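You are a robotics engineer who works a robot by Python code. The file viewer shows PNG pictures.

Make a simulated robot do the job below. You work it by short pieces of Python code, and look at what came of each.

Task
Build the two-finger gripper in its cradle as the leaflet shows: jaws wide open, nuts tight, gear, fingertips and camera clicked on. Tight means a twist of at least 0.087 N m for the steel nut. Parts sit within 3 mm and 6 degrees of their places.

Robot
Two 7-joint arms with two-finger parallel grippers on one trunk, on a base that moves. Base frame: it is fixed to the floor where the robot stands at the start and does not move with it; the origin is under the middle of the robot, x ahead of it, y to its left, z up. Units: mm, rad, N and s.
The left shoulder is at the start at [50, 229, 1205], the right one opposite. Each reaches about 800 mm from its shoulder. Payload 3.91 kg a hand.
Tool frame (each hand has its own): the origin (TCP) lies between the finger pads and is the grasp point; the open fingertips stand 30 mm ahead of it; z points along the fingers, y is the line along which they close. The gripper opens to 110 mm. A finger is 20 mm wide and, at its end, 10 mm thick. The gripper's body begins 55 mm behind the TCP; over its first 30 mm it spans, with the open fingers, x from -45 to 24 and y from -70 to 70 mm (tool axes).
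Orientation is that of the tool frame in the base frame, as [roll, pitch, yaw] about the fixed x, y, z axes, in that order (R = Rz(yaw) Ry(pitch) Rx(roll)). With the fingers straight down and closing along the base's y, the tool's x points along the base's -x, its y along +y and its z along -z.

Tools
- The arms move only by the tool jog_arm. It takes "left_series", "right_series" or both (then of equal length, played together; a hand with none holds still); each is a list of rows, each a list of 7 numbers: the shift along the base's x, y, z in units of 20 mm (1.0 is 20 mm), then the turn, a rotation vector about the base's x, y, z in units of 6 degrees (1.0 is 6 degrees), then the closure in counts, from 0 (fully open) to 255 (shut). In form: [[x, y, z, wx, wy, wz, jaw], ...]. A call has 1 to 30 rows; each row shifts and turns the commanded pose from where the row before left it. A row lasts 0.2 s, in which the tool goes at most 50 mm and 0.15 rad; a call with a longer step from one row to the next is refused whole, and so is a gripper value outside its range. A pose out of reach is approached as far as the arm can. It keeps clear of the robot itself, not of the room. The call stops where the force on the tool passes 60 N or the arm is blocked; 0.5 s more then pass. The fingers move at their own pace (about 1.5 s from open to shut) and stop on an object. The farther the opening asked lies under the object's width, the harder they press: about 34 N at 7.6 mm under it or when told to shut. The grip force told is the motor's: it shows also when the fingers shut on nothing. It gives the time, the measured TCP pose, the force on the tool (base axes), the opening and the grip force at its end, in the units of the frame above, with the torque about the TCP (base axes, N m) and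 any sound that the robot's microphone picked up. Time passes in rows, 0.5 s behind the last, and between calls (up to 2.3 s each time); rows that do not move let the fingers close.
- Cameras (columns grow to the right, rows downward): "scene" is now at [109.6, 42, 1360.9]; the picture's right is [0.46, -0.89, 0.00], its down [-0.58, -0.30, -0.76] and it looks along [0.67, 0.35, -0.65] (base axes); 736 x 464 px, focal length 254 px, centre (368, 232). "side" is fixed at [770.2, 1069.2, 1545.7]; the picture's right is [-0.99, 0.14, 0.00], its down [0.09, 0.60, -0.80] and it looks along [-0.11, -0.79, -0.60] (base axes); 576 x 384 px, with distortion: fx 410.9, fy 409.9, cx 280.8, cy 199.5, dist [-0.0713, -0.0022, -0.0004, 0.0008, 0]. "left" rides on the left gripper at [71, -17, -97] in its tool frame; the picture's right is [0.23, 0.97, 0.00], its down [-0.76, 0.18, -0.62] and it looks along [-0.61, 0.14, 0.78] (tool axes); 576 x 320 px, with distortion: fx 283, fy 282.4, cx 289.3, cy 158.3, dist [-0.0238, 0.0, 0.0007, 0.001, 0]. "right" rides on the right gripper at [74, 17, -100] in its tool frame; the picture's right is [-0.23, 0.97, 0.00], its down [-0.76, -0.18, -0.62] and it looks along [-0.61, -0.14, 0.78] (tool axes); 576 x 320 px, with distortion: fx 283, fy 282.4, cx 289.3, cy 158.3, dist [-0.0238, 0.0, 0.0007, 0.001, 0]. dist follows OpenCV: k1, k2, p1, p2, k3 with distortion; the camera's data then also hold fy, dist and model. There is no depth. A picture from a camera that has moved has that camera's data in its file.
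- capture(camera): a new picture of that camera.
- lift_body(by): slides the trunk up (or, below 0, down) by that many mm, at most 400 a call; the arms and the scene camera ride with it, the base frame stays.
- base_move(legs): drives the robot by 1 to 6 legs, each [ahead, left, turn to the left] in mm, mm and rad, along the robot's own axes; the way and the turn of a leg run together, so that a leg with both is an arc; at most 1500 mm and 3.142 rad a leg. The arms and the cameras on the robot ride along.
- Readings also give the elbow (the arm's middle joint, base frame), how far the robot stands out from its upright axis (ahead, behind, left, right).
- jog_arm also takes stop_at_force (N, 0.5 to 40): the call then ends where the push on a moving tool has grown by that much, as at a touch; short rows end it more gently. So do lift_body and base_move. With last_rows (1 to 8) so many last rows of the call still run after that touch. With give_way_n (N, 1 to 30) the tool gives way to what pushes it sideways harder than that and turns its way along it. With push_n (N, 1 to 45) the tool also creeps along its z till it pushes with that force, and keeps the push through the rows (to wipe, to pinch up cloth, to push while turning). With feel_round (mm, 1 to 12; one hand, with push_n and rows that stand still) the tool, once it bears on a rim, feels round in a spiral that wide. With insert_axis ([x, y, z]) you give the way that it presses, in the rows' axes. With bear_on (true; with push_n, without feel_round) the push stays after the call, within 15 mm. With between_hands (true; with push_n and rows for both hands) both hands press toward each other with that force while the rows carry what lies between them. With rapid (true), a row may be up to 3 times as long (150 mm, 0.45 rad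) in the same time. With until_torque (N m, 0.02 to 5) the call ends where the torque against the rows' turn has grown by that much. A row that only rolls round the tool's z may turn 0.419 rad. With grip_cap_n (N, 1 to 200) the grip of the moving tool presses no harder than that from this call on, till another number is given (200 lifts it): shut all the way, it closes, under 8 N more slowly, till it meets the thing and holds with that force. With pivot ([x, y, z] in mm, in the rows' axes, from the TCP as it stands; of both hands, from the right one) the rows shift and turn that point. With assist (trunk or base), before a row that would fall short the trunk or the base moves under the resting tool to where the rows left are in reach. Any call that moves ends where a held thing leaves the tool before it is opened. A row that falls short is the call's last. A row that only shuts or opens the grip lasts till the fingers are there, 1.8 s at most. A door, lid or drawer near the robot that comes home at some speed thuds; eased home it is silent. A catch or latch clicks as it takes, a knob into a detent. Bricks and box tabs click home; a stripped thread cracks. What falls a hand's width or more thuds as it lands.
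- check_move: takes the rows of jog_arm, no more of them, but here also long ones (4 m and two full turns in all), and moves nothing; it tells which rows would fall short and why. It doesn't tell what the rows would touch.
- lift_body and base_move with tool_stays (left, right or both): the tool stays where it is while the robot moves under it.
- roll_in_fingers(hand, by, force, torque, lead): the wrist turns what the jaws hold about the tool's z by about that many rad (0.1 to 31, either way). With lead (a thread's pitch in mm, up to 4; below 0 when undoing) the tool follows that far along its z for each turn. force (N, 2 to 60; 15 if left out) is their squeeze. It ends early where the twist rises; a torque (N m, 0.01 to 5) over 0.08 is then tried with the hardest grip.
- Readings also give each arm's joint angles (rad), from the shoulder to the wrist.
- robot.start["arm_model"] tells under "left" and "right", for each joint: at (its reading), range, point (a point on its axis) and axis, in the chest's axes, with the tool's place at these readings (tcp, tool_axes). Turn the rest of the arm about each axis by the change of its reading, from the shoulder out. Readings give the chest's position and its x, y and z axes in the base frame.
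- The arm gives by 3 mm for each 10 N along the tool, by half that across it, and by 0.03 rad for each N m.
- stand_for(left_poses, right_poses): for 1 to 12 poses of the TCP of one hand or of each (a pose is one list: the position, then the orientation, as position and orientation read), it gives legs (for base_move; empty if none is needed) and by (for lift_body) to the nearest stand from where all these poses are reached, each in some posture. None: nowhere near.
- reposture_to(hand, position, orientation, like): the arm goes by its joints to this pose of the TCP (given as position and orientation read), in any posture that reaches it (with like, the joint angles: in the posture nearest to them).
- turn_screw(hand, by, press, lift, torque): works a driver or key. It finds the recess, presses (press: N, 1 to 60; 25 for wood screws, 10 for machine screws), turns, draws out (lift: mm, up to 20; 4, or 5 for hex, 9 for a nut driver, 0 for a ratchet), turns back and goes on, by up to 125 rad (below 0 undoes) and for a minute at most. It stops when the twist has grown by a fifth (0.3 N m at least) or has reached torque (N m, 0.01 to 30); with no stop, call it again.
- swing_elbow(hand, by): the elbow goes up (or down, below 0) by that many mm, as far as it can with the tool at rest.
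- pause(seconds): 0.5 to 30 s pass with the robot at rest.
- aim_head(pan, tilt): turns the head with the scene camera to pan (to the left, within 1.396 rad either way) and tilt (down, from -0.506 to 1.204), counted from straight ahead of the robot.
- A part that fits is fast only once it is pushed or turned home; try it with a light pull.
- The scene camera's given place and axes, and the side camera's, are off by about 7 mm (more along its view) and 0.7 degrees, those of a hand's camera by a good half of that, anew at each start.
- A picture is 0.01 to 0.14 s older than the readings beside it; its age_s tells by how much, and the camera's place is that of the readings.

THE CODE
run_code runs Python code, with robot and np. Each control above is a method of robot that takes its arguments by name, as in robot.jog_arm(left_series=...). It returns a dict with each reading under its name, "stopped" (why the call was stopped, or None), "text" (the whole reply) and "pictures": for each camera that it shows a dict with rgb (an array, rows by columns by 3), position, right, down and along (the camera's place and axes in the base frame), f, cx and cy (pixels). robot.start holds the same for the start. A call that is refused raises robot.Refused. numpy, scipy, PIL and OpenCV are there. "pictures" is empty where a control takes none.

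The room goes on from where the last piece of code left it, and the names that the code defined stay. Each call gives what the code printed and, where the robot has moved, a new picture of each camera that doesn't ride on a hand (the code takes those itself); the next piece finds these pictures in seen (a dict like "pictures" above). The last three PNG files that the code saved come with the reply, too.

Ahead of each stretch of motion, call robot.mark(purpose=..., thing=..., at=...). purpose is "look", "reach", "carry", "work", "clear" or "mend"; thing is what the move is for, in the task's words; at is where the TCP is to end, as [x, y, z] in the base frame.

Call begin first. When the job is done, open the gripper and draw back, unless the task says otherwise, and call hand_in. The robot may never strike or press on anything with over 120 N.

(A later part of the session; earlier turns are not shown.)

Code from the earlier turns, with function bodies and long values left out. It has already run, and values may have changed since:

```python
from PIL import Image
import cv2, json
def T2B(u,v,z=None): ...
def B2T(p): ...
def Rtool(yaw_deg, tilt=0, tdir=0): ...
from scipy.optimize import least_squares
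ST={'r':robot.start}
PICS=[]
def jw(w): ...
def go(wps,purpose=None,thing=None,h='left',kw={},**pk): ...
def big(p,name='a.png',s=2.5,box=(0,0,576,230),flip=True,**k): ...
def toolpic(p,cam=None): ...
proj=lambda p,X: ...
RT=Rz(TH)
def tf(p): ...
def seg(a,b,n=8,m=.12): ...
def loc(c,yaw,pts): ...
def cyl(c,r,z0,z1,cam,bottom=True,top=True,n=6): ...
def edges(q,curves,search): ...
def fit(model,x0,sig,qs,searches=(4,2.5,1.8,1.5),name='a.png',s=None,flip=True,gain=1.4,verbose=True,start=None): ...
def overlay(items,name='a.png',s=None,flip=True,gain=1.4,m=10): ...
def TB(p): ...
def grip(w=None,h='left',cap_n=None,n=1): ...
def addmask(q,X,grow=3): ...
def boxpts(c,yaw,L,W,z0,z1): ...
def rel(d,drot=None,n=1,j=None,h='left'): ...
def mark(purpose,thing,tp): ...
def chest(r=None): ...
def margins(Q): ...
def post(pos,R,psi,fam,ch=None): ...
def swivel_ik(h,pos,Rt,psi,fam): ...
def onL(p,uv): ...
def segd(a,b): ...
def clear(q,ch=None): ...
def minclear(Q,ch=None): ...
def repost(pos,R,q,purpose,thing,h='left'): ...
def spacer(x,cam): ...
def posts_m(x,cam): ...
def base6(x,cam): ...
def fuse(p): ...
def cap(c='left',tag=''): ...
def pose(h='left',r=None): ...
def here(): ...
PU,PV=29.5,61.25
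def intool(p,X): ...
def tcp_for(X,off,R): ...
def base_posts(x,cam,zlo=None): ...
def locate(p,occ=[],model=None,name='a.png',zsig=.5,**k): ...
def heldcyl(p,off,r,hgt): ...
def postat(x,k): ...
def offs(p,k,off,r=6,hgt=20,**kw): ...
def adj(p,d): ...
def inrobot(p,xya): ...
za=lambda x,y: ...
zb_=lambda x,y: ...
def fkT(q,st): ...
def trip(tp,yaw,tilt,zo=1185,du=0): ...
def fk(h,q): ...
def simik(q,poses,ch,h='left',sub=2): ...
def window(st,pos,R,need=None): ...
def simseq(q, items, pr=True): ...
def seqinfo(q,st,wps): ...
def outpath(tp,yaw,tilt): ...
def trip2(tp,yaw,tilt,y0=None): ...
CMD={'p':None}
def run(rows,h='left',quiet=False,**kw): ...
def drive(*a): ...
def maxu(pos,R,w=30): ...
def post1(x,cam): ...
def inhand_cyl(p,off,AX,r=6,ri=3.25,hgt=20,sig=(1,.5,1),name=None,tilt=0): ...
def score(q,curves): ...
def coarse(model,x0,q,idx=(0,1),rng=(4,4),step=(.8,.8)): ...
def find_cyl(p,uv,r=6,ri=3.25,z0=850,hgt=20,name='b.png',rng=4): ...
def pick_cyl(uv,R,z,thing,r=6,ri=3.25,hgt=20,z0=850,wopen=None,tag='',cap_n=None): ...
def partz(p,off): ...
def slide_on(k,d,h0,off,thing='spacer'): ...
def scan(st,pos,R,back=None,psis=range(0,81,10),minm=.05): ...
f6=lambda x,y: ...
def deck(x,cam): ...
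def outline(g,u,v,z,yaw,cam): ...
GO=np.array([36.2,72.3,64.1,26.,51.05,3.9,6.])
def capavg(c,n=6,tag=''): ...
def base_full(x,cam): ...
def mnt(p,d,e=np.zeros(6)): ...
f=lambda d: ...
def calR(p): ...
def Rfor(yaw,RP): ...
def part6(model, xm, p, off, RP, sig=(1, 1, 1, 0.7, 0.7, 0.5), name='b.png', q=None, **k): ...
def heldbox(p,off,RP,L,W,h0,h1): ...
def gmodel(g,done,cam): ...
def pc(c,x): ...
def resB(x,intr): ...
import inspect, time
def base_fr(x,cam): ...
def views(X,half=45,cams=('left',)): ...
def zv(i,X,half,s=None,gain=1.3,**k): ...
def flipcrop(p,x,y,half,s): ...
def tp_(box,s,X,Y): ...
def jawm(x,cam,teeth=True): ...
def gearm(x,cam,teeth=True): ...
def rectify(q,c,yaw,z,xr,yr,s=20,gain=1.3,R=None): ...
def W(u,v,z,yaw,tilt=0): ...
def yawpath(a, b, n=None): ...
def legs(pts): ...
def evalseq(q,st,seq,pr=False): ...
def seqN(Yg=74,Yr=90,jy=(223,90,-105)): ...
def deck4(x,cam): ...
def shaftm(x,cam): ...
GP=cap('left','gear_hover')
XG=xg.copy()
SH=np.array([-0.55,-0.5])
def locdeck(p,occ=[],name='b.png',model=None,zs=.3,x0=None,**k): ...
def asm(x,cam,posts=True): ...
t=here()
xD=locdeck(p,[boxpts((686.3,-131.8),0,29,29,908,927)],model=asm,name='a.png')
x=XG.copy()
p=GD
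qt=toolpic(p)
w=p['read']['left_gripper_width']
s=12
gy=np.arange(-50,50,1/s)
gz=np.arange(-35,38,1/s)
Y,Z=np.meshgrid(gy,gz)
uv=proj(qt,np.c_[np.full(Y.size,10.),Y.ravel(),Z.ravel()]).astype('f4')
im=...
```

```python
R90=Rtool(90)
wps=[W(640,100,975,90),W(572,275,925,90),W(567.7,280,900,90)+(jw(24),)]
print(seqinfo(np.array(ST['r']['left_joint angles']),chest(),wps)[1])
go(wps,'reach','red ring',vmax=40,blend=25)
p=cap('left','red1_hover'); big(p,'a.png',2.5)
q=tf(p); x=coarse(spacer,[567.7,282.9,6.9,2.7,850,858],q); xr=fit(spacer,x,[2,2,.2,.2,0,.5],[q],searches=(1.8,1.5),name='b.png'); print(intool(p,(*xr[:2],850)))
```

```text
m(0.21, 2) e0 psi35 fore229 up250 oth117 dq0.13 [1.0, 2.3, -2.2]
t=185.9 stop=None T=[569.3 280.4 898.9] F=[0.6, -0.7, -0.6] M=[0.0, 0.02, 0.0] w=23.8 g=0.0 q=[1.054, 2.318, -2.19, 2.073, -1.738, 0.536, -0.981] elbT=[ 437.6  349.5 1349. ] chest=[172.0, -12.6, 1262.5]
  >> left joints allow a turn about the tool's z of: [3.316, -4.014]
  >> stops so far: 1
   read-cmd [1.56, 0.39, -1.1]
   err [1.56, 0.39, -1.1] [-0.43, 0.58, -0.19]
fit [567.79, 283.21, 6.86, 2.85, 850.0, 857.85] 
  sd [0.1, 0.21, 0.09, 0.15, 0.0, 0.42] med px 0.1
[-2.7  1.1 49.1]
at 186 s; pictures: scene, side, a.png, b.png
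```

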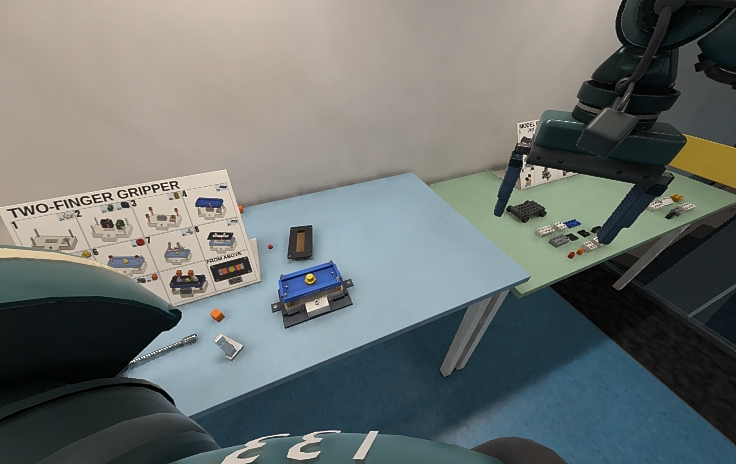

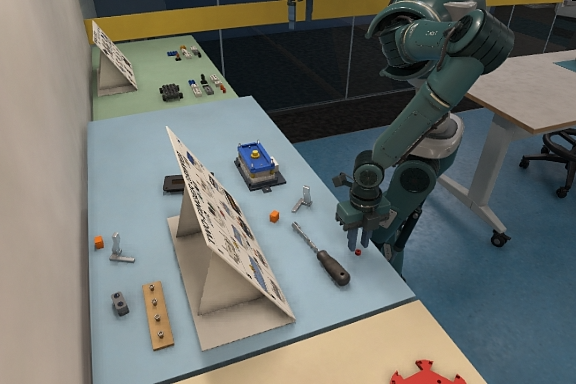

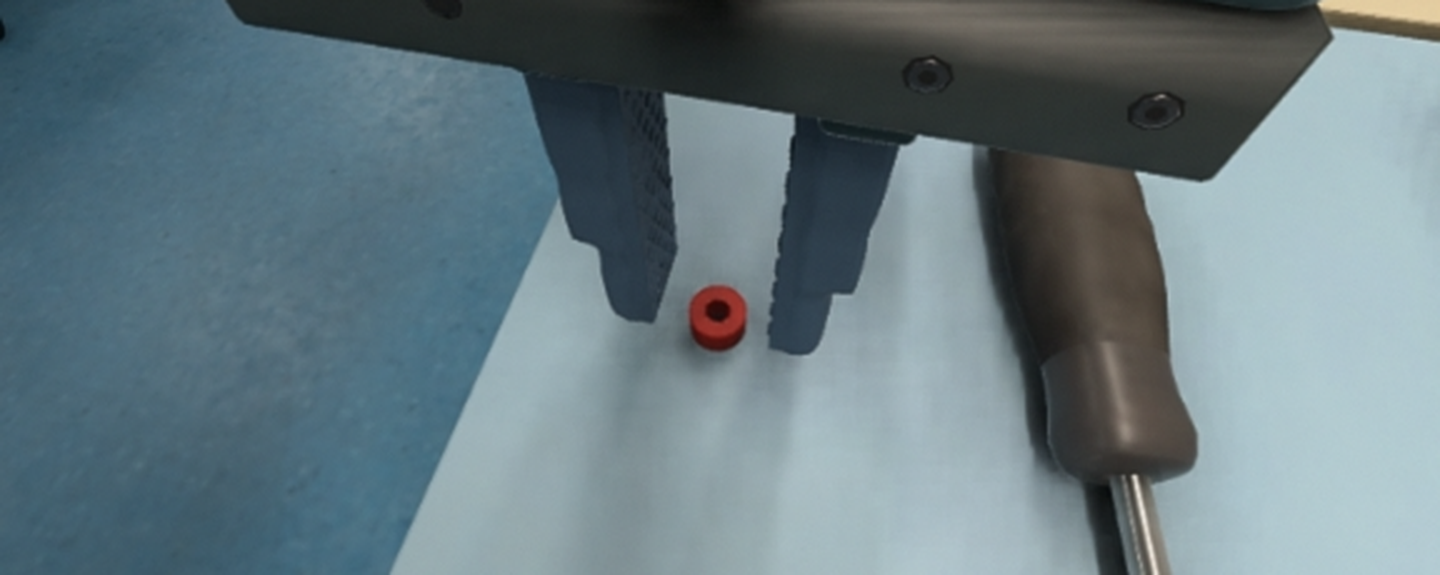

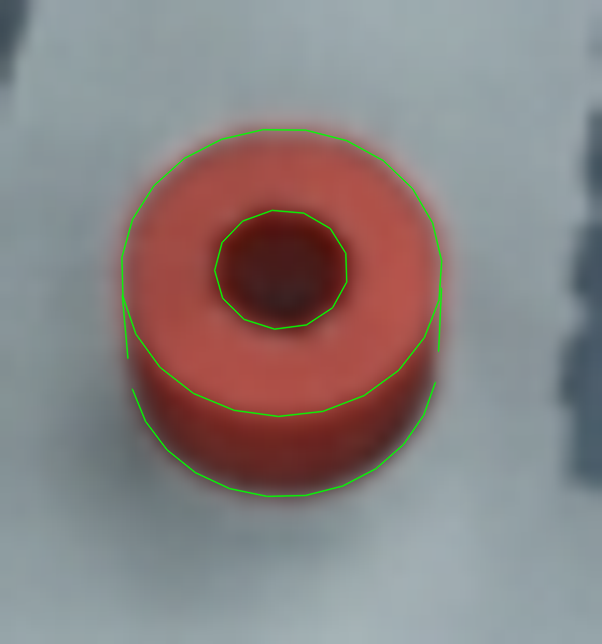

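```python
RK=dict(r=6.9,ri=2.8,hgt=8)
go([(T2B(567.8,280.2,882),R90,jw(21))],'reach','red ring',vmax=12)
grip()
p=cap('left','red1_held'); x=find_cyl(p,xr[:2],6.9,2.8,850,8,name='c.png',rng=1.6); off=intool(p,(*x,850)); print('held',off)
RP=p['tool'][1].T@RT; XRm=np.array([0,0,6.9,2.8,850,858]); Rp=Rfor(0,RP)
PIN=56.55
tgt=tcp_for((686.4,-131.3+PIN,928),off,Rp)
wps=[(T2B(572,275,945),R90),(T2B(640,100,978),Rp),(tgt+[0,0,16],Rp),(tgt,Rp)]
go(wps,'carry','red ring',vmax=40,blend=25)
p=cap('left','red1_over'); big(p,'a.png',2.5,(0,0,576,320))
off,RP1=part6(spacer,XRm,p,off,RP,sig=(.7,.5,.4,.3,.3,0),name='c.png',searches=(1.8,1.2,1.0))
GOCC=boxpts((686.3,-131.8),0,29,29,908,927)
xD=locdeck(p,[heldcyl(p,off,7,8),GOCC],model=asm); print('corr',loc(xD[:2],xD[3],[0,PIN,0])[:2]-partz(p,off)[:2])
```

```text
t=186.8 stop=None T=[567.5 278.6 883.1] F=[0.1, 0.6, -0.3] M=[0.0, 0.03, 0.01] w=20.8 g=0.2 q=[1.094, 2.281, -2.26, 2.054, -1.831, 0.496, -0.892] elbT=[ 448.1  351.3 1337.7] chest=[172.1, -12.5, 1262.5]
  >> left joints allow a turn about the tool's z of: [3.316, -4.014]
  >> stops so far: 1
   read-cmd [1.4, -0.84, 0.21]
   err [-0.27, -1.57, 1.1] [-0.11, -0.3, 0.44]
t=187.4 stop=None T=[567.6 278.5 883.3] F=[0.8, 0.0, -1.0] M=[-0.01, -0.01, -0.04] w=12.8 g=34.2 q=[1.096, 2.283, -2.26, 2.058, -1.848, 0.499, -0.874] elbT=[ 444.8  351.5 1337.7] chest=[172.0, -12.6, 1262.5]
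  >> left joints allow a turn about the tool's z of: [3.316, -4.014]
  >> stops so far: 1
   read-cmd [1.47, -0.96, 0.41]
fit [567.49, 282.86, 6.9, 2.8, 850.0, 858.0] 
  sd [0.2, 0.12, 0.0, 0.0, 0.0, 0.0] med px 0.07
held [-4.6  0.  33.6]
t=190.7 stop=None T=[685.6 -79.2 959.3] F=[-0.2, -0.6, 0.5] M=[0.03, 0.01, 0.01] w=12.8 g=33.8 q=[0.976, 1.407, -1.3, 2.014, -1.803, 1.323, -0.075] elbT=[ 641.9  204.1 1225.4] chest=[171.6, -13.9, 1261.2]
  >> left joints allow a turn about the tool's z of: [2.793, -2.967]
  >> stops so far: 1
   read-cmd [0.59, -1.02, -1.59]
   err [-0.6, 0.24, -2.27] [-0.22, -0.05, -0.06]
held part moved [-0.0, -0.01, -0.02] [0.01, -0.0, 0.0] -> at [685.89, -74.6, 925.94] tilt/yaw [-0.28, 0.0, -0.02]
fit [686.26, -132.01, 901.96, -0.03] 
  sd [0.18, 0.26, 0.47, 0.18] med px 0.16
corr [ 0.4 -0.9]
at 191 s; pictures: scene, side, a.png, c.png, b.png
```

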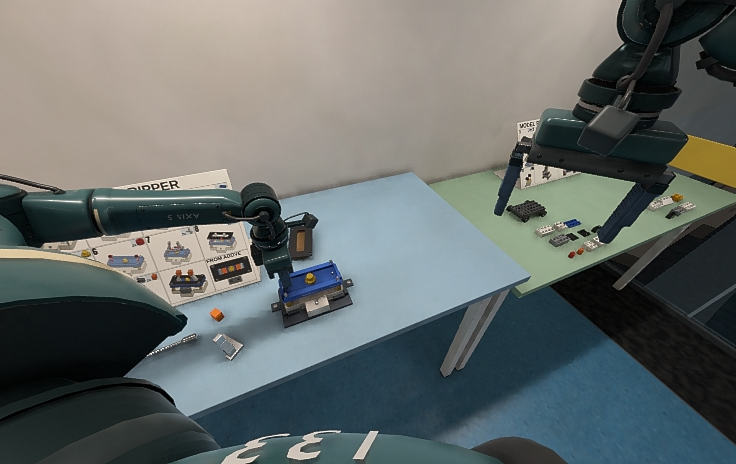

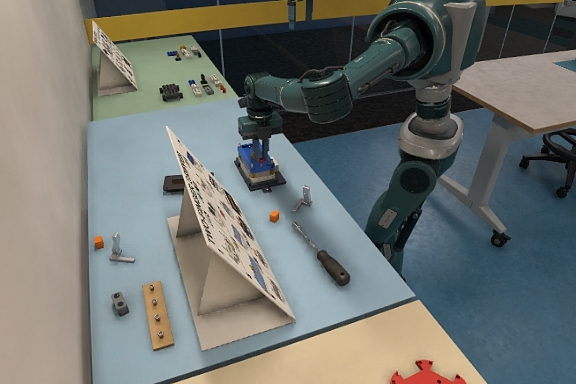

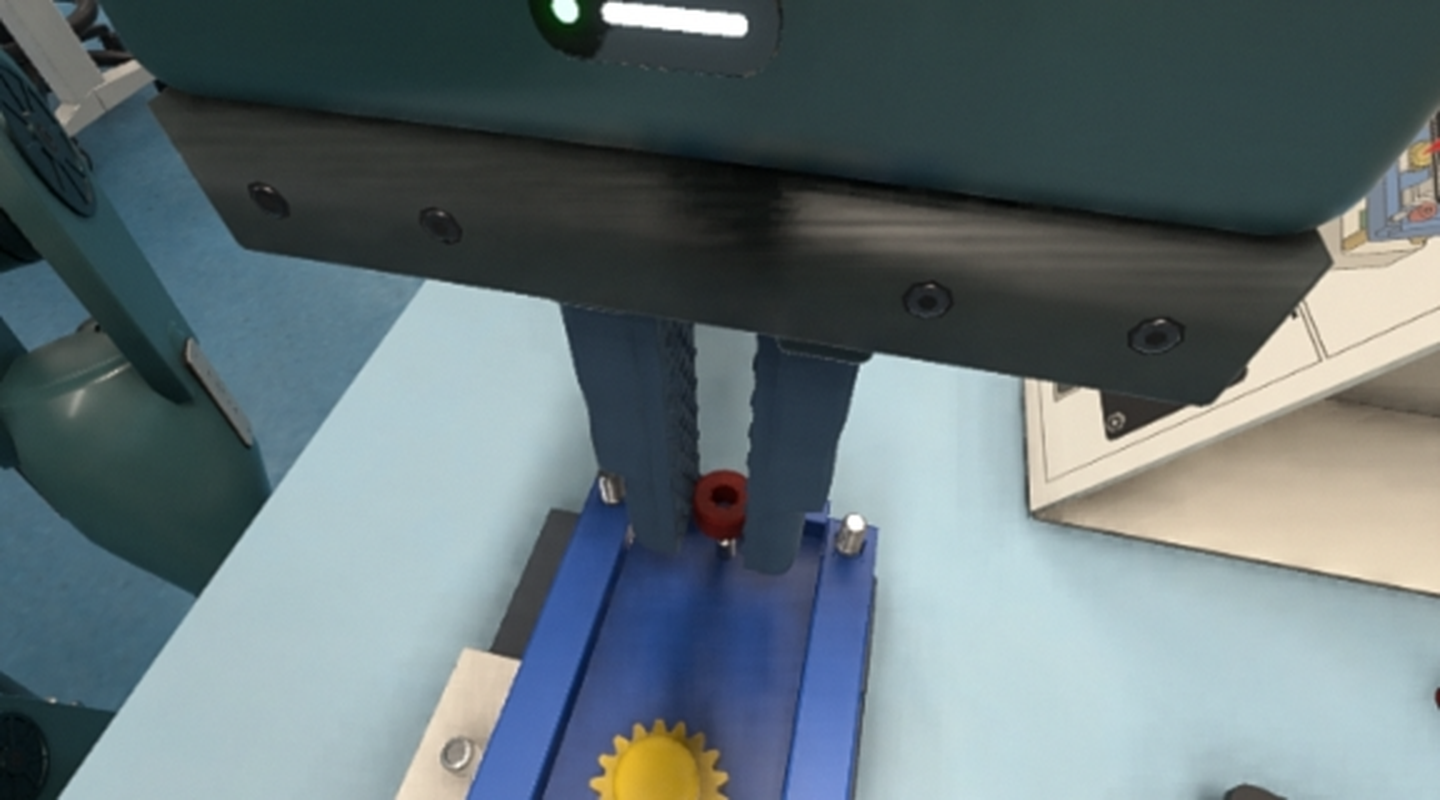

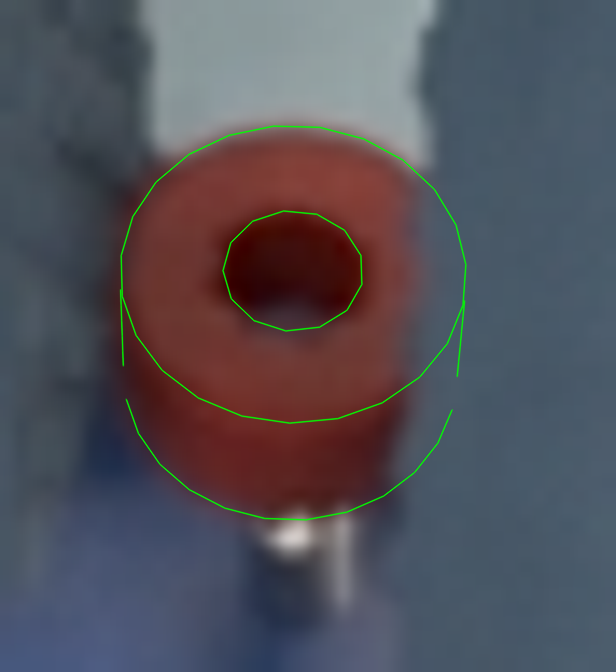

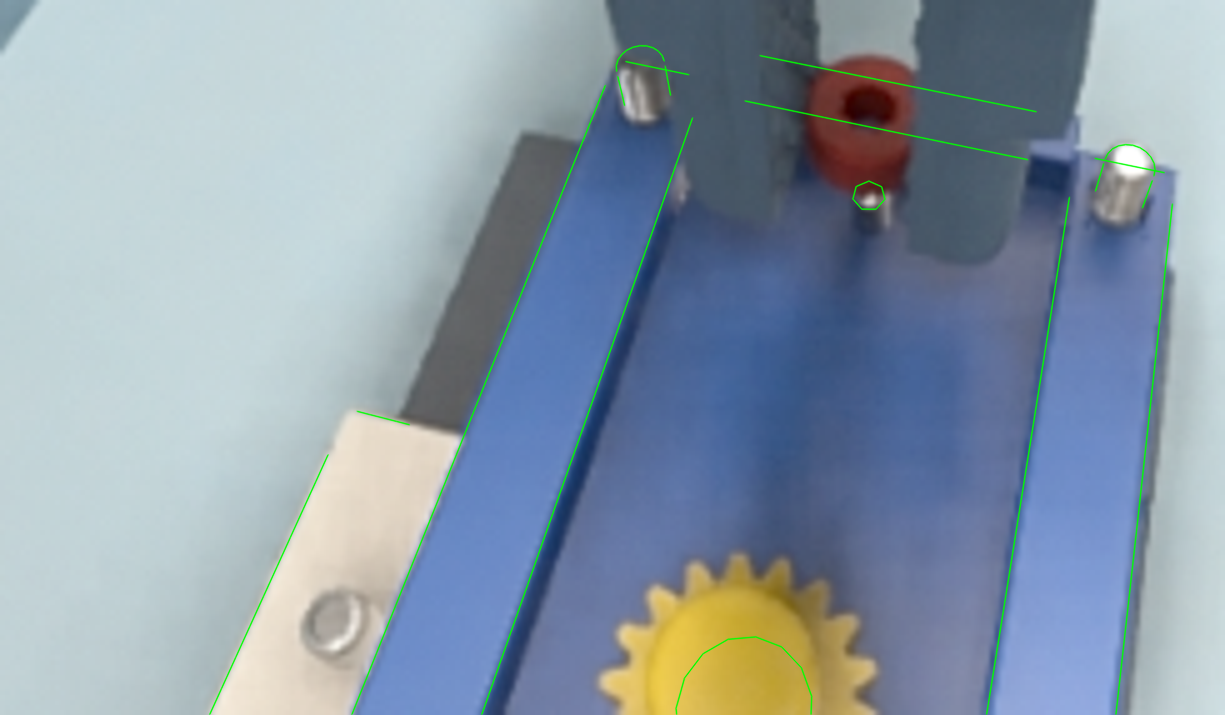

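```python
def ringcorr(p,s,name='b.png'):
    xD=locdeck(p,[heldcyl(p,off,7,8),GOCC],model=asm,name=name); c=partz(p,off); d=loc(xD[:2],xD[3],[0,s*PIN,0])[:2]-c[:2]; print('corr',d,'bottom',c,'above floor',round(c[2]-xD[2]-5.5,2)); return d
d=ringcorr(p,1,None); t=here(); mark('carry','red ring',(t[0]+d[0],t[1]+d[1],t[2]-18))
run(rel((d[0],d[1],-8),n=2))
p=cap('left','red1_over2'); d=ringcorr(p,1,None)
r=run(rel((d[0],d[1],-1))+rel((0,0,-10),n=7),stop_at_force=5,give_way_n=2)
p=cap('left','red1_on'); d=ringcorr(p,1); _=part6(spacer,XRm,p,off,RP,sig=(.7,.5,.4,.3,.3,0),name='c.png',searches=(1.8,1.2,1.0))
```

```text
fit [686.26, -132.01, 901.96, -0.03] 
  sd [0.18, 0.26, 0.47, 0.18] med px 0.16
corr [ 0.4 -0.9] bottom [685.9 -74.6 925.9] above floor 18.48
t=191.5 stop=None T=[686.4 -80.6 951.6] F=[-0.1, -1.2, -0.8] M=[0.0, -0.06, -0.02] w=12.8 g=34.1 q=[0.963, 1.396, -1.307, 2.0, -1.815, 1.307, -0.077] elbT=[ 643.   205.8 1222.7] chest=[171.6, -14.0, 1261.2]
  >> left joints allow a turn about the tool's z of: [2.793, -2.967]
  >> stops so far: 1
   read-cmd [0.99, -1.57, -1.29]
fit [685.36, -131.99, 902.22, 0.03] 
  sd [0.16, 0.29, 0.31, 0.2] med px 0.19
corr [-0.9 -0. ] bottom [686.3 -75.4 918.4] above floor 10.71
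t=193.3 stop=None T=[685.9 -80.3 940.7] F=[0.5, 0.1, 0.5] M=[-0.03, -0.01, -0.02] w=12.8 g=34.7 q=[0.944, 1.388, -1.318, 1.988, -1.833, 1.283, -0.072] elbT=[ 645.8  206.1 1221.1] chest=[171.7, -14.0, 1261.2]
  >> left joints allow a turn about the tool's z of: [2.793, -2.967]
  >> stops so far: 1
fit [685.96, -132.09, 902.24, 0.28] 
  sd [0.13, 0.23, 0.23, 0.19] med px 0.19
corr [ 0.1 -0.2] bottom [685.6 -75.3 907. ] above floor -0.75
held part moved [0.13, -0.02, -0.01] [0.01, 0.01, 0.0] -> at [685.7, -75.33, 906.98] tilt/yaw [-0.25, 0.01, 0.02]
at 193 s; pictures: scene, side, b.png, c.png
```

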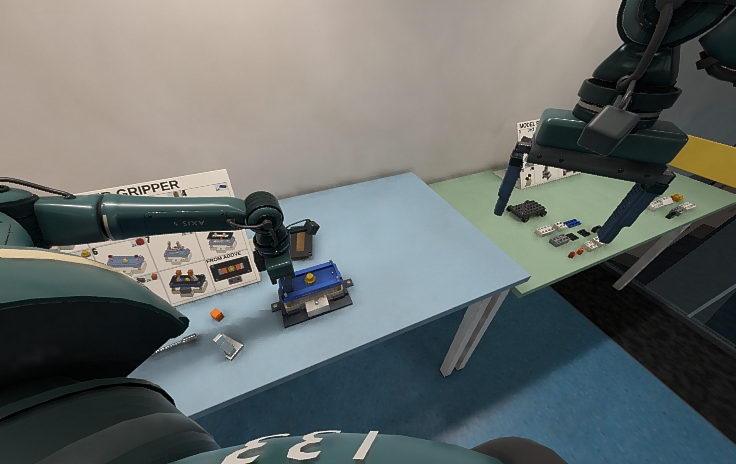

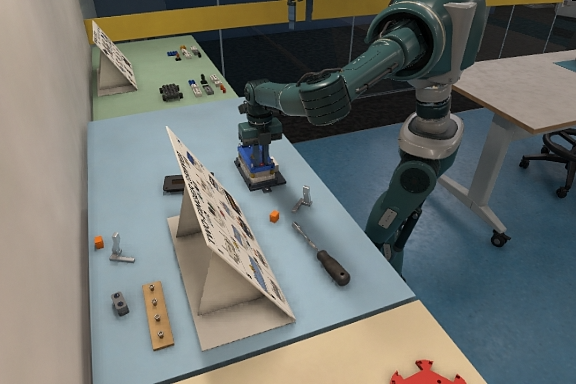

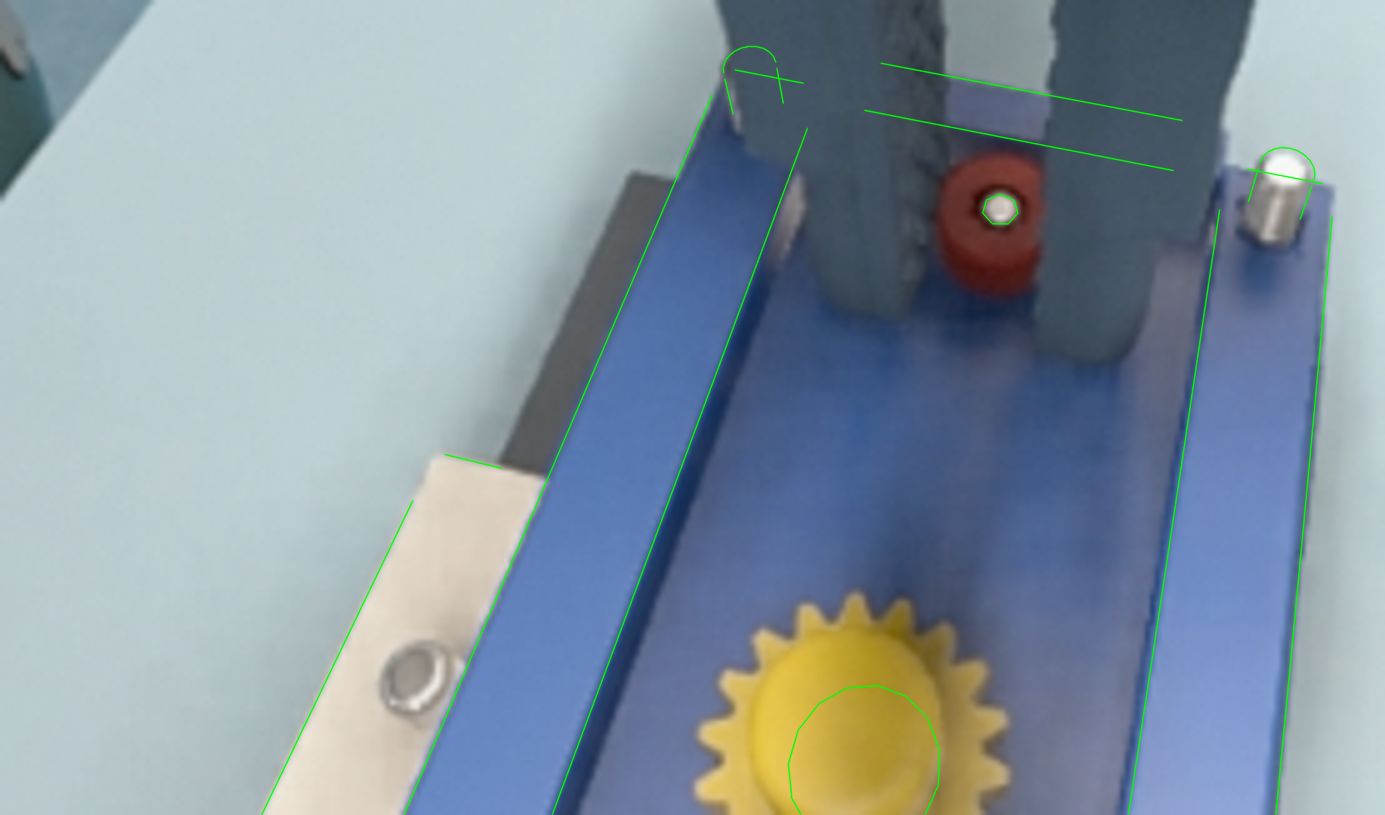

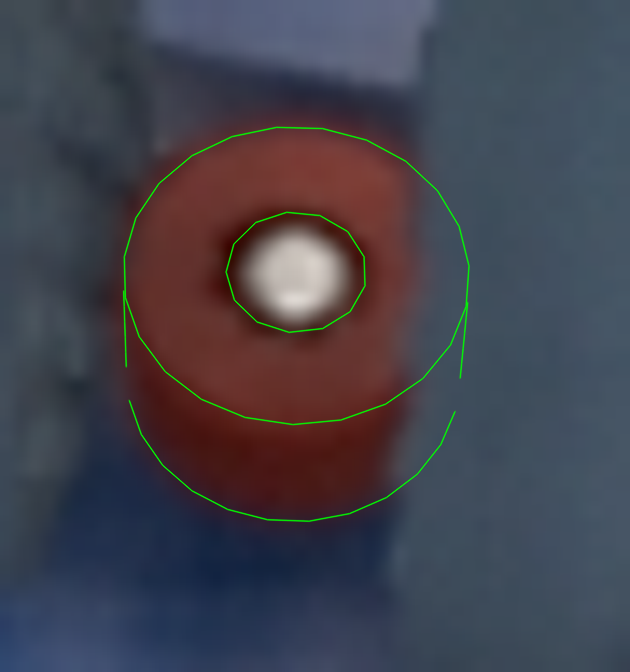

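```python
t=here(); R15=Rtool(90,15,90)
def tcp_tip(X,R,xo,zo): return TB(X)-R@np.array([xo,0,zo])
g2=tcp_tip((911.9,-47.7,852.8),R15,5,29.7); print(B2T(g2))
wps=[W(t[0],t[1],978,90),(T2B(800,-100,978),Rtool(90,8,90)),(g2+RT@[-6,-16,52],R15),(g2+RT@[0,-3,18],R15,jw(24))]
q1,inf=seqinfo(np.array(ST['r']['left_joint angles']),chest(),wps+[(g2,R15)]); print(inf)
mark('clear','red ring',t); grip(20)
go(wps,'reach','red ring',vmax=36,blend=18)
p=cap('left','red2_hover'); R2H=p; big(p,'a.png',2.5,(0,0,576,320))
xr=find_cyl(p,(911.9,-47.7),6.9,2.8,850,8,name='b.png'); print(intool(p,(*xr,850)))
```

```text
[911.9 -50.6 882.8]
m(0.43, 6) e0 psi89 fore44 up210 oth2 dq0.22 [1.1, 0.8, -1.3]
t=193.9 stop=None T=[685.9 -80.3 940.6] F=[-0.6, 0.3, 0.5] M=[0.0, -0.03, 0.04] w=19.9 g=0.0 q=[0.944, 1.388, -1.318, 1.988, -1.833, 1.283, -0.072] elbT=[ 645.8  206.1 1221.1] chest=[171.6, -14.0, 1261.2]
  >> left joints allow a turn about the tool's z of: [2.793, -2.967]
  >> stops so far: 1
   read-cmd [0.5, -0.46, 0.0]
t=197.1 stop=None T=[912.3 -52.7 900. ] F=[0.4, 0.1, -0.4] M=[-0.02, 0.04, -0.01] w=23.7 g=0.1 q=[1.112, 0.857, -1.297, 0.644, -1.904, 1.449, -0.897] elbT=[ 669.7   48.7 1169.2] chest=[171.6, -14.0, 1261.2]
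  >> left joints allow a turn about the tool's z of: [2.094, -3.84]
  >> stops so far: 1
   read-cmd [0.86, 0.41, -0.78]
   err [0.36, 0.87, -0.78] [0.32, -0.07, -0.06]
fit [911.8, -47.77, 6.9, 2.8, 850.0, 858.0] 
  sd [0.1, 0.14, 0.0, 0.0, 0.0, 0.0] med px 0.11
[ 8.5  0.4 49.5]
at 197 s; pictures: scene, side, a.png, b.png
```

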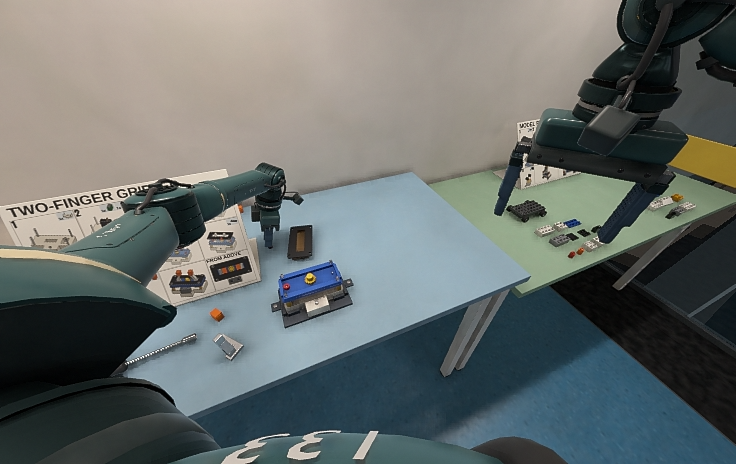

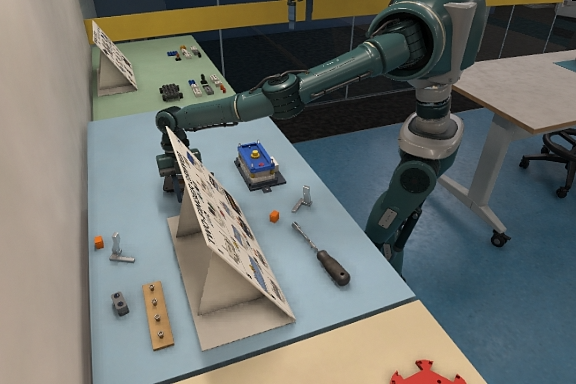

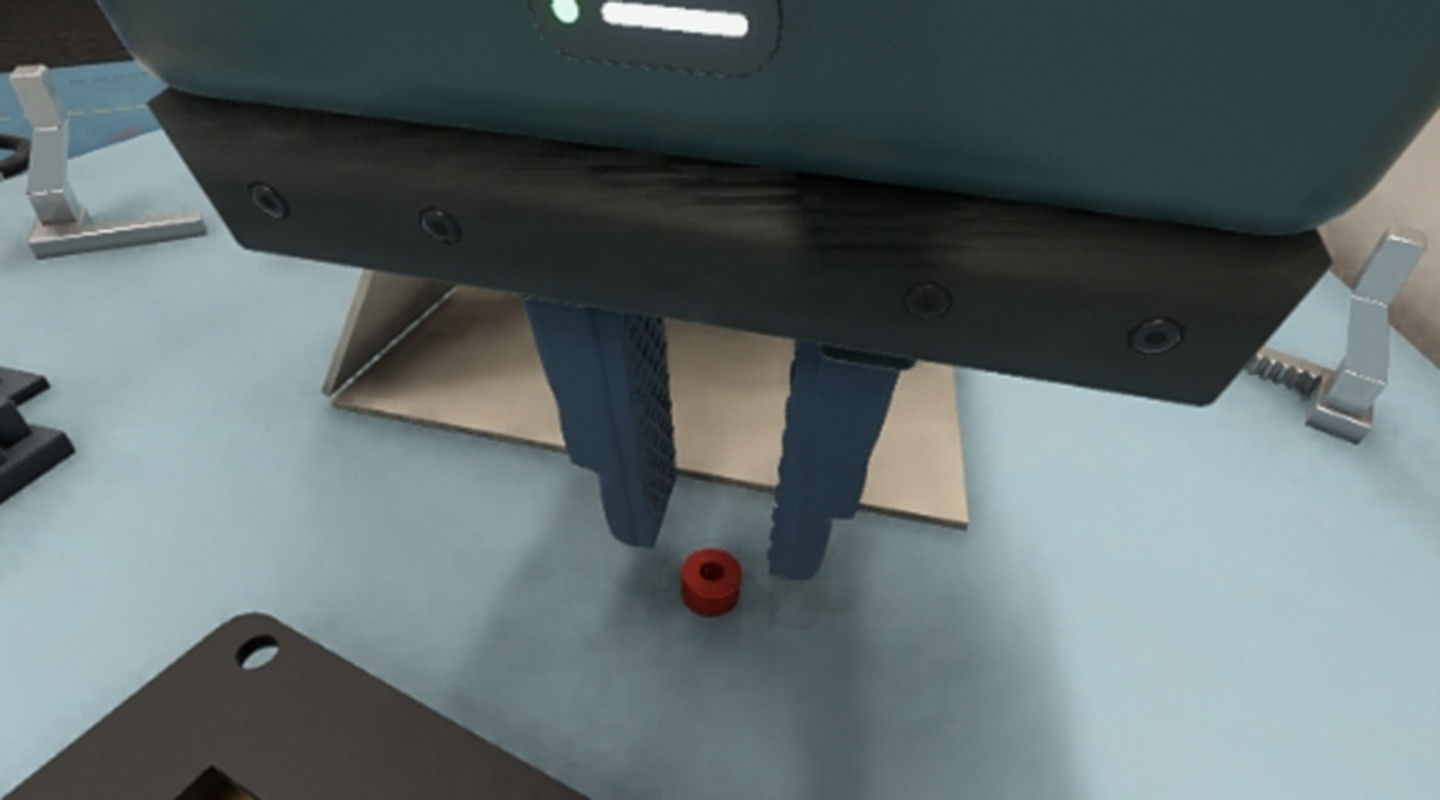

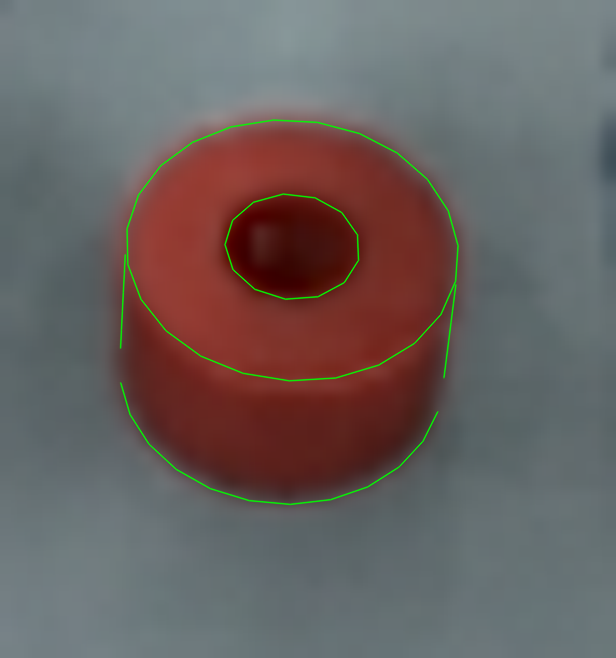

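```python
g2=tcp_tip((*xr,852.7),R15,4.5,29.7)
go([(g2,R15,jw(21))],'reach','red ring',vmax=12,kw=dict(stop_at_force=8))
grip()
p=cap('left','red2_held'); x=find_cyl(p,xr[:2],6.9,2.8,850,8,name=None,rng=1.6); off=intool(p,(*x,850)); print('held',off)
RP=p['tool'][1].T@RT; Rp=Rfor(0,RP)
tgt=tcp_for((685.8,-131.9-PIN,930),off,Rp)
wps=[(g2+RT@[-4,-12,60],R15),(T2B(800,-150,980),Rp),(tgt+RT@[4,0,20],Rp),(tgt,Rp)]
print(seqinfo(np.array(ST['r']['left_joint angles']),chest(),wps)[1])
go(wps,'carry','red ring',vmax=36,blend=18)
p=cap('left','red2_over'); big(p,'a.png',2.5,(0,0,576,320))
off,RP1=part6(spacer,XRm,p,off,RP,sig=(.7,.5,.4,.5,.3,0),name='c.png',searches=(1.8,1.2,1.0))
d=ringcorr(p,-1)
```

```text
t=198.2 stop=None T=[912.  -52.5 882.8] F=[0.0, 0.0, 0.2] M=[-0.01, 0.01, -0.01] w=21.5 g=0.1 q=[1.093, 0.819, -1.293, 0.569, -1.894, 1.408, -0.932] elbT=[ 664.7   39.8 1160.2] chest=[171.6, -14.0, 1261.2]
  >> left joints allow a turn about the tool's z of: [2.094, -3.84]
  >> stops so far: 1
   read-cmd [0.84, -0.91, -0.52]
   err [0.19, -1.42, 0.25] [-0.31, 0.13, -0.02]
t=198.8 stop=None T=[912.  -52.5 882.8] F=[-0.7, 0.6, 1.5] M=[0.0, 0.01, 0.0] w=12.7 g=33.8 q=[1.093, 0.819, -1.293, 0.569, -1.894, 1.408, -0.93] elbT=[ 666.    42.1 1160.2] chest=[171.6, -14.0, 1261.2]
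  >> left joints allow a turn about the tool's z of: [2.094, -3.84]
  >> stops so far: 1
   read-cmd [0.84, -0.91, -0.52]
fit [911.7, -47.35, 6.9, 2.8, 850.0, 858.0] 
  sd [0.29, 0.18, 0.0, 0.0, 0.0, 0.0] med px 0.15
held [ 3.7 -0.1 33.6]
m(0.22, 6) e0 psi99 fore49 up211 oth6 dq0.15 [1.1, 0.9, -1.3]
t=201.6 stop=None T=[ 686.5 -194.2  963.9] F=[0.0, -0.9, -1.0] M=[0.01, 0.02, 0.01] w=12.7 g=33.8 q=[1.124, 0.876, -1.309, 1.614, -1.852, 1.758, 0.005] elbT=[ 667.1   55.1 1177.2] chest=[172.0, -12.8, 1261.8]
  >> left joints allow a turn about the tool's z of: [2.967, -2.967]
  >> stops so far: 1
   read-cmd [1.23, -1.44, 0.58]
   err [0.71, -0.75, 0.43] [0.35, -0.02, -0.13]
held part moved [-0.09, 0.06, 0.01] [-0.02, -0.01, 0.0] -> at [686.06, -188.54, 930.6] tilt/yaw [0.25, -0.08, -0.11]
fit [687.05, -132.33, 903.27, -0.08] 
  sd [0.23, 0.43, 0.55, 0.23] med px 0.41
corr [ 0.9 -0.3] bottom [ 686.1 -188.5  930.6] above floor 21.84
at 202 s; pictures: scene, side, a.png, c.png, b.png
```

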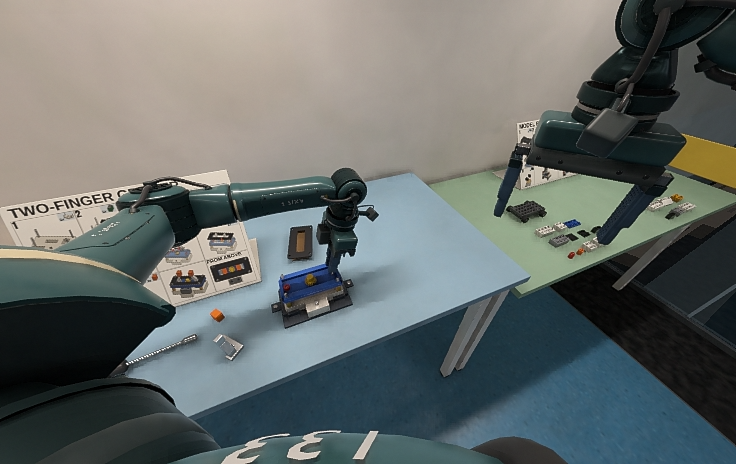

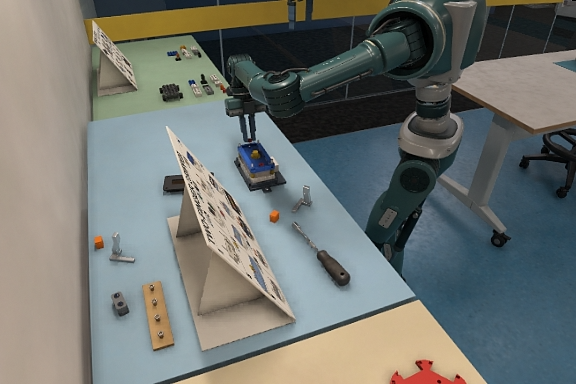

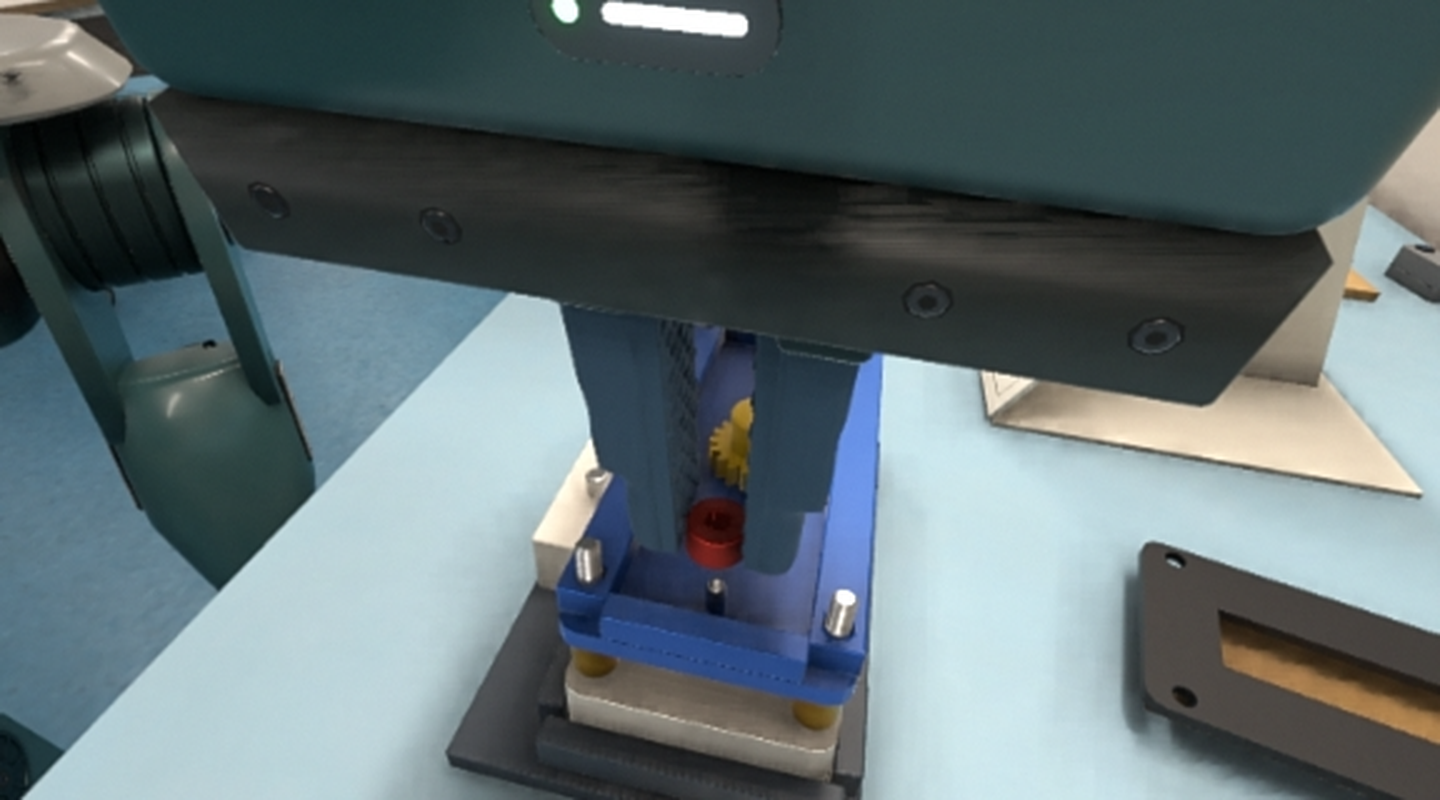

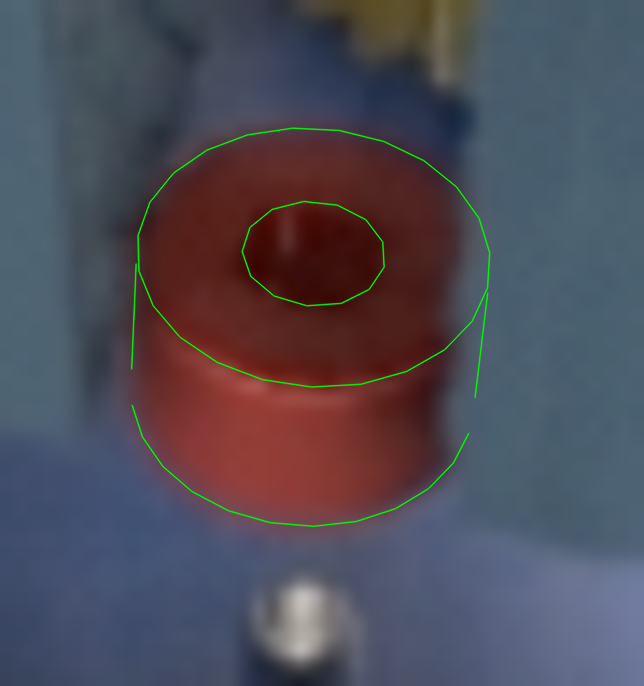

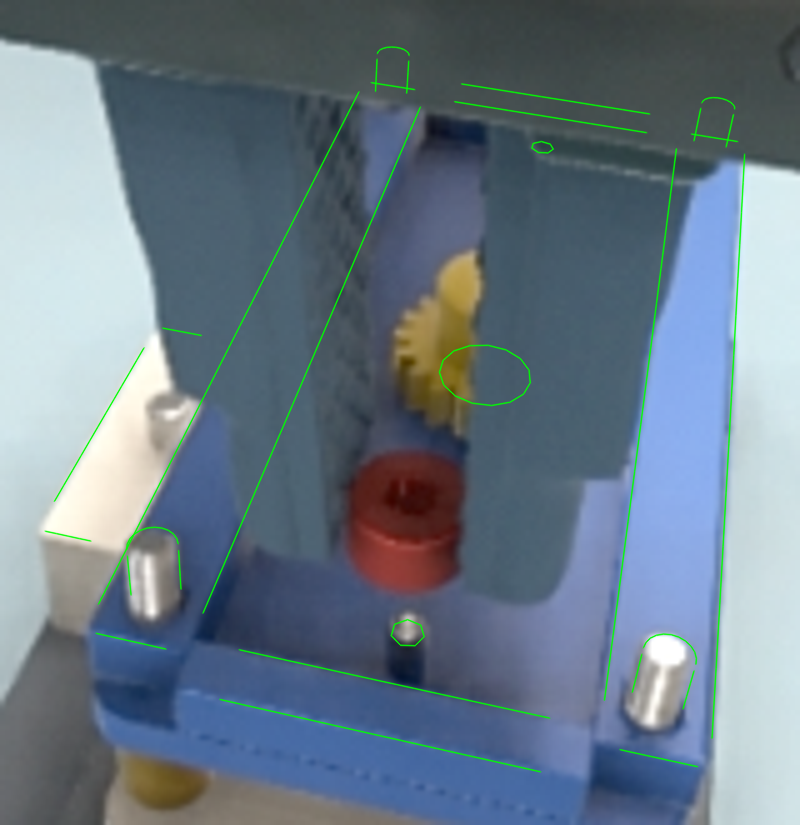

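```python
def dk2(g,x,cam,pins=(1,-1),posts=True):
    # g: zf,zt,wo,wi,Lr,Li,Lo,pin,hp,hpost,zb ; x: u,v,z,yaw
    zf,zt,wo,wi,Lr,Li,Lo,pin,hp,hpo,zb=g; u,v,z,yaw=x; L_=lambda p:loc((u,v),yaw,np.array(p,float)+[0,0,z]); c=cam-[u,v,z]; out=[]
    S=lambda a,b,n=8,m=.12:out.append(seg(L_(a),L_(b),n,m))
    for i in(-1,1):
        S([i*wo,-Lr,zt],[i*wo,Lr,zt],16,.03); S([i*wi,-Li,zt],[i*wi,Li,zt],16,.03)
        S([wi+1,i*Lr,zt],[wo,i*Lr,zt],4); S([-wi-1,i*Lr,zt],[-wo,i*Lr,zt],4)
        S([-wi,i*Li,zt],[wi,i*Li,zt]); S([-wi,i*Lo,zt],[wi,i*Lo,zt])
        if c[0]*i<-10: S([i*wi,-Li,zf],[i*wi,Li,zf],12,.05)
        if c[1]*i<20: S([-wi,i*Li,zf],[-9,i*Li,zf],4); S([wi,i*Li,zf],[9,i*Li,zf],4)
        if i in pins: out+=cyl(L_([0,i*pin,0]),2.25,z+zf+2,z+zf+hp,cam,bottom=False,top='far',n=4)
        if posts:
            for j in(-1,1): out+=cyl(L_([i*PU,j*PV,0]),2.9,z+zt+1,z+hpo,cam,top='far',bottom=False,n=4)
    hw,hl,bu,bv,pu_,pr,ph=GO
    if c[0]<30: S([-bu,-bv,zb],[-bu,bv,zb],12); S([-bu,bv,zb],[-bu+10,bv,zb],5); S([-bu,-bv,zb],[-bu+10,-bv,zb],5)
    return out
bt={p.get('tag'):p for p in PICS}
GD2=np.array([5.2,14,36,23.8,67.2,65.1,72,56.55,7.3,24,-20.6]); sgD=np.array([.6,.6,.3,.3,.6,.6,.8,.2,.8,.8,.6])
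def multifit(model,g0,sg,qs,x0,sx,searches=(2,1.5,1.2,1.2)):
    g0=np.array(g0,float); sg=np.array(sg,float); fr=sg>0; n=len(qs); x0=np.array(x0,float); x0=np.tile(x0,(n,1)) if x0.ndim==1 else x0; sx=np.array(sx,float); k=x0.shape[1]
    y=np.r_[g0[fr],x0.ravel()]; ng=fr.sum()
    def un(y): g=g0.copy(); g[fr]=y[:ng]; return g,y[ng:].reshape(n,k)
    for se in searches:
        g,X=un(y); E=[edges(q,model(g,x,q['position']),se) for q,x in zip(qs,X)]
        def f(y):
            g,X=un(y); r=[]
            for q,x,(u,nn,w) in zip(qs,X,E):
                P=np.vstack(model(g,x,q['position'])); r.append(((proj(q,P)-u)*nn).sum(1)*w/.4 if len(P)==len(u) else np.full(len(u),5.))
            r=np.concatenate(r); r=np.sign(r)*1.5*np.sqrt(np.log1p((r/1.5)**2))
            return np.r_[r,1.5*(g-g0)[fr]/sg[fr],(1.5*(X-x0)/sx).ravel()]
        o=least_squares(f,y,max_nfev=12); y=o.x
    sd=1.5*np.sqrt(np.diag(np.linalg.inv(o.jac.T@o.jac))); g,X=un(y); print(g.round(2).tolist(),'\n sd',sd[:ng].round(2).tolist()); return g,X
qs=[]
for tg in['C22','C23','gear_over2','gear_done','red1_over','red2_over']:
    p_=bt[tg]; q=tf(p_)
    if tg.startswith('gear') or tg.startswith('red'): addmask(q,GOCC,2)
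    if tg=='red1_over': addmask(q,heldcyl(p_,np.array([-4.6,0,33.6]),7,8),2)
    if tg=='red2_over': addmask(q,heldcyl(p_,off,7,8),2)
    qs.append(q)
t0=time.time(); g,X=multifit(dk2,GD2,sgD,qs,[686.2,-131.5,902.2,0],[.8,.8,.5,.25]); print(X.round(2),time.time()-t0)
overlay([(qs[i],dk2(g,X[i],qs[i]['position'])) for i in(1,5)],'a.png')
```

```text
[5.77, 14.43, 35.91, 23.78, 67.2, 65.41, 72.04, 56.43, 7.09, 23.67, -20.86] 
 sd [0.28, 0.22, 0.06, 0.04, 0.16, 0.14, 0.15, 0.09, 0.26, 0.23, 0.22]
[[ 685.3 -132.   902.5   -0.1]
 [ 686.4 -131.4  902.4   -0. ]
 [ 686.7 -131.1  901.5    0.1]
 [ 685.8 -131.5  902.4   -0.1]
 [ 686.4 -132.1  902.3   -0.1]
 [ 686.8 -131.8  902.5   -0.1]] 37.561837673187256
at 202 s; pictures: a.png
```

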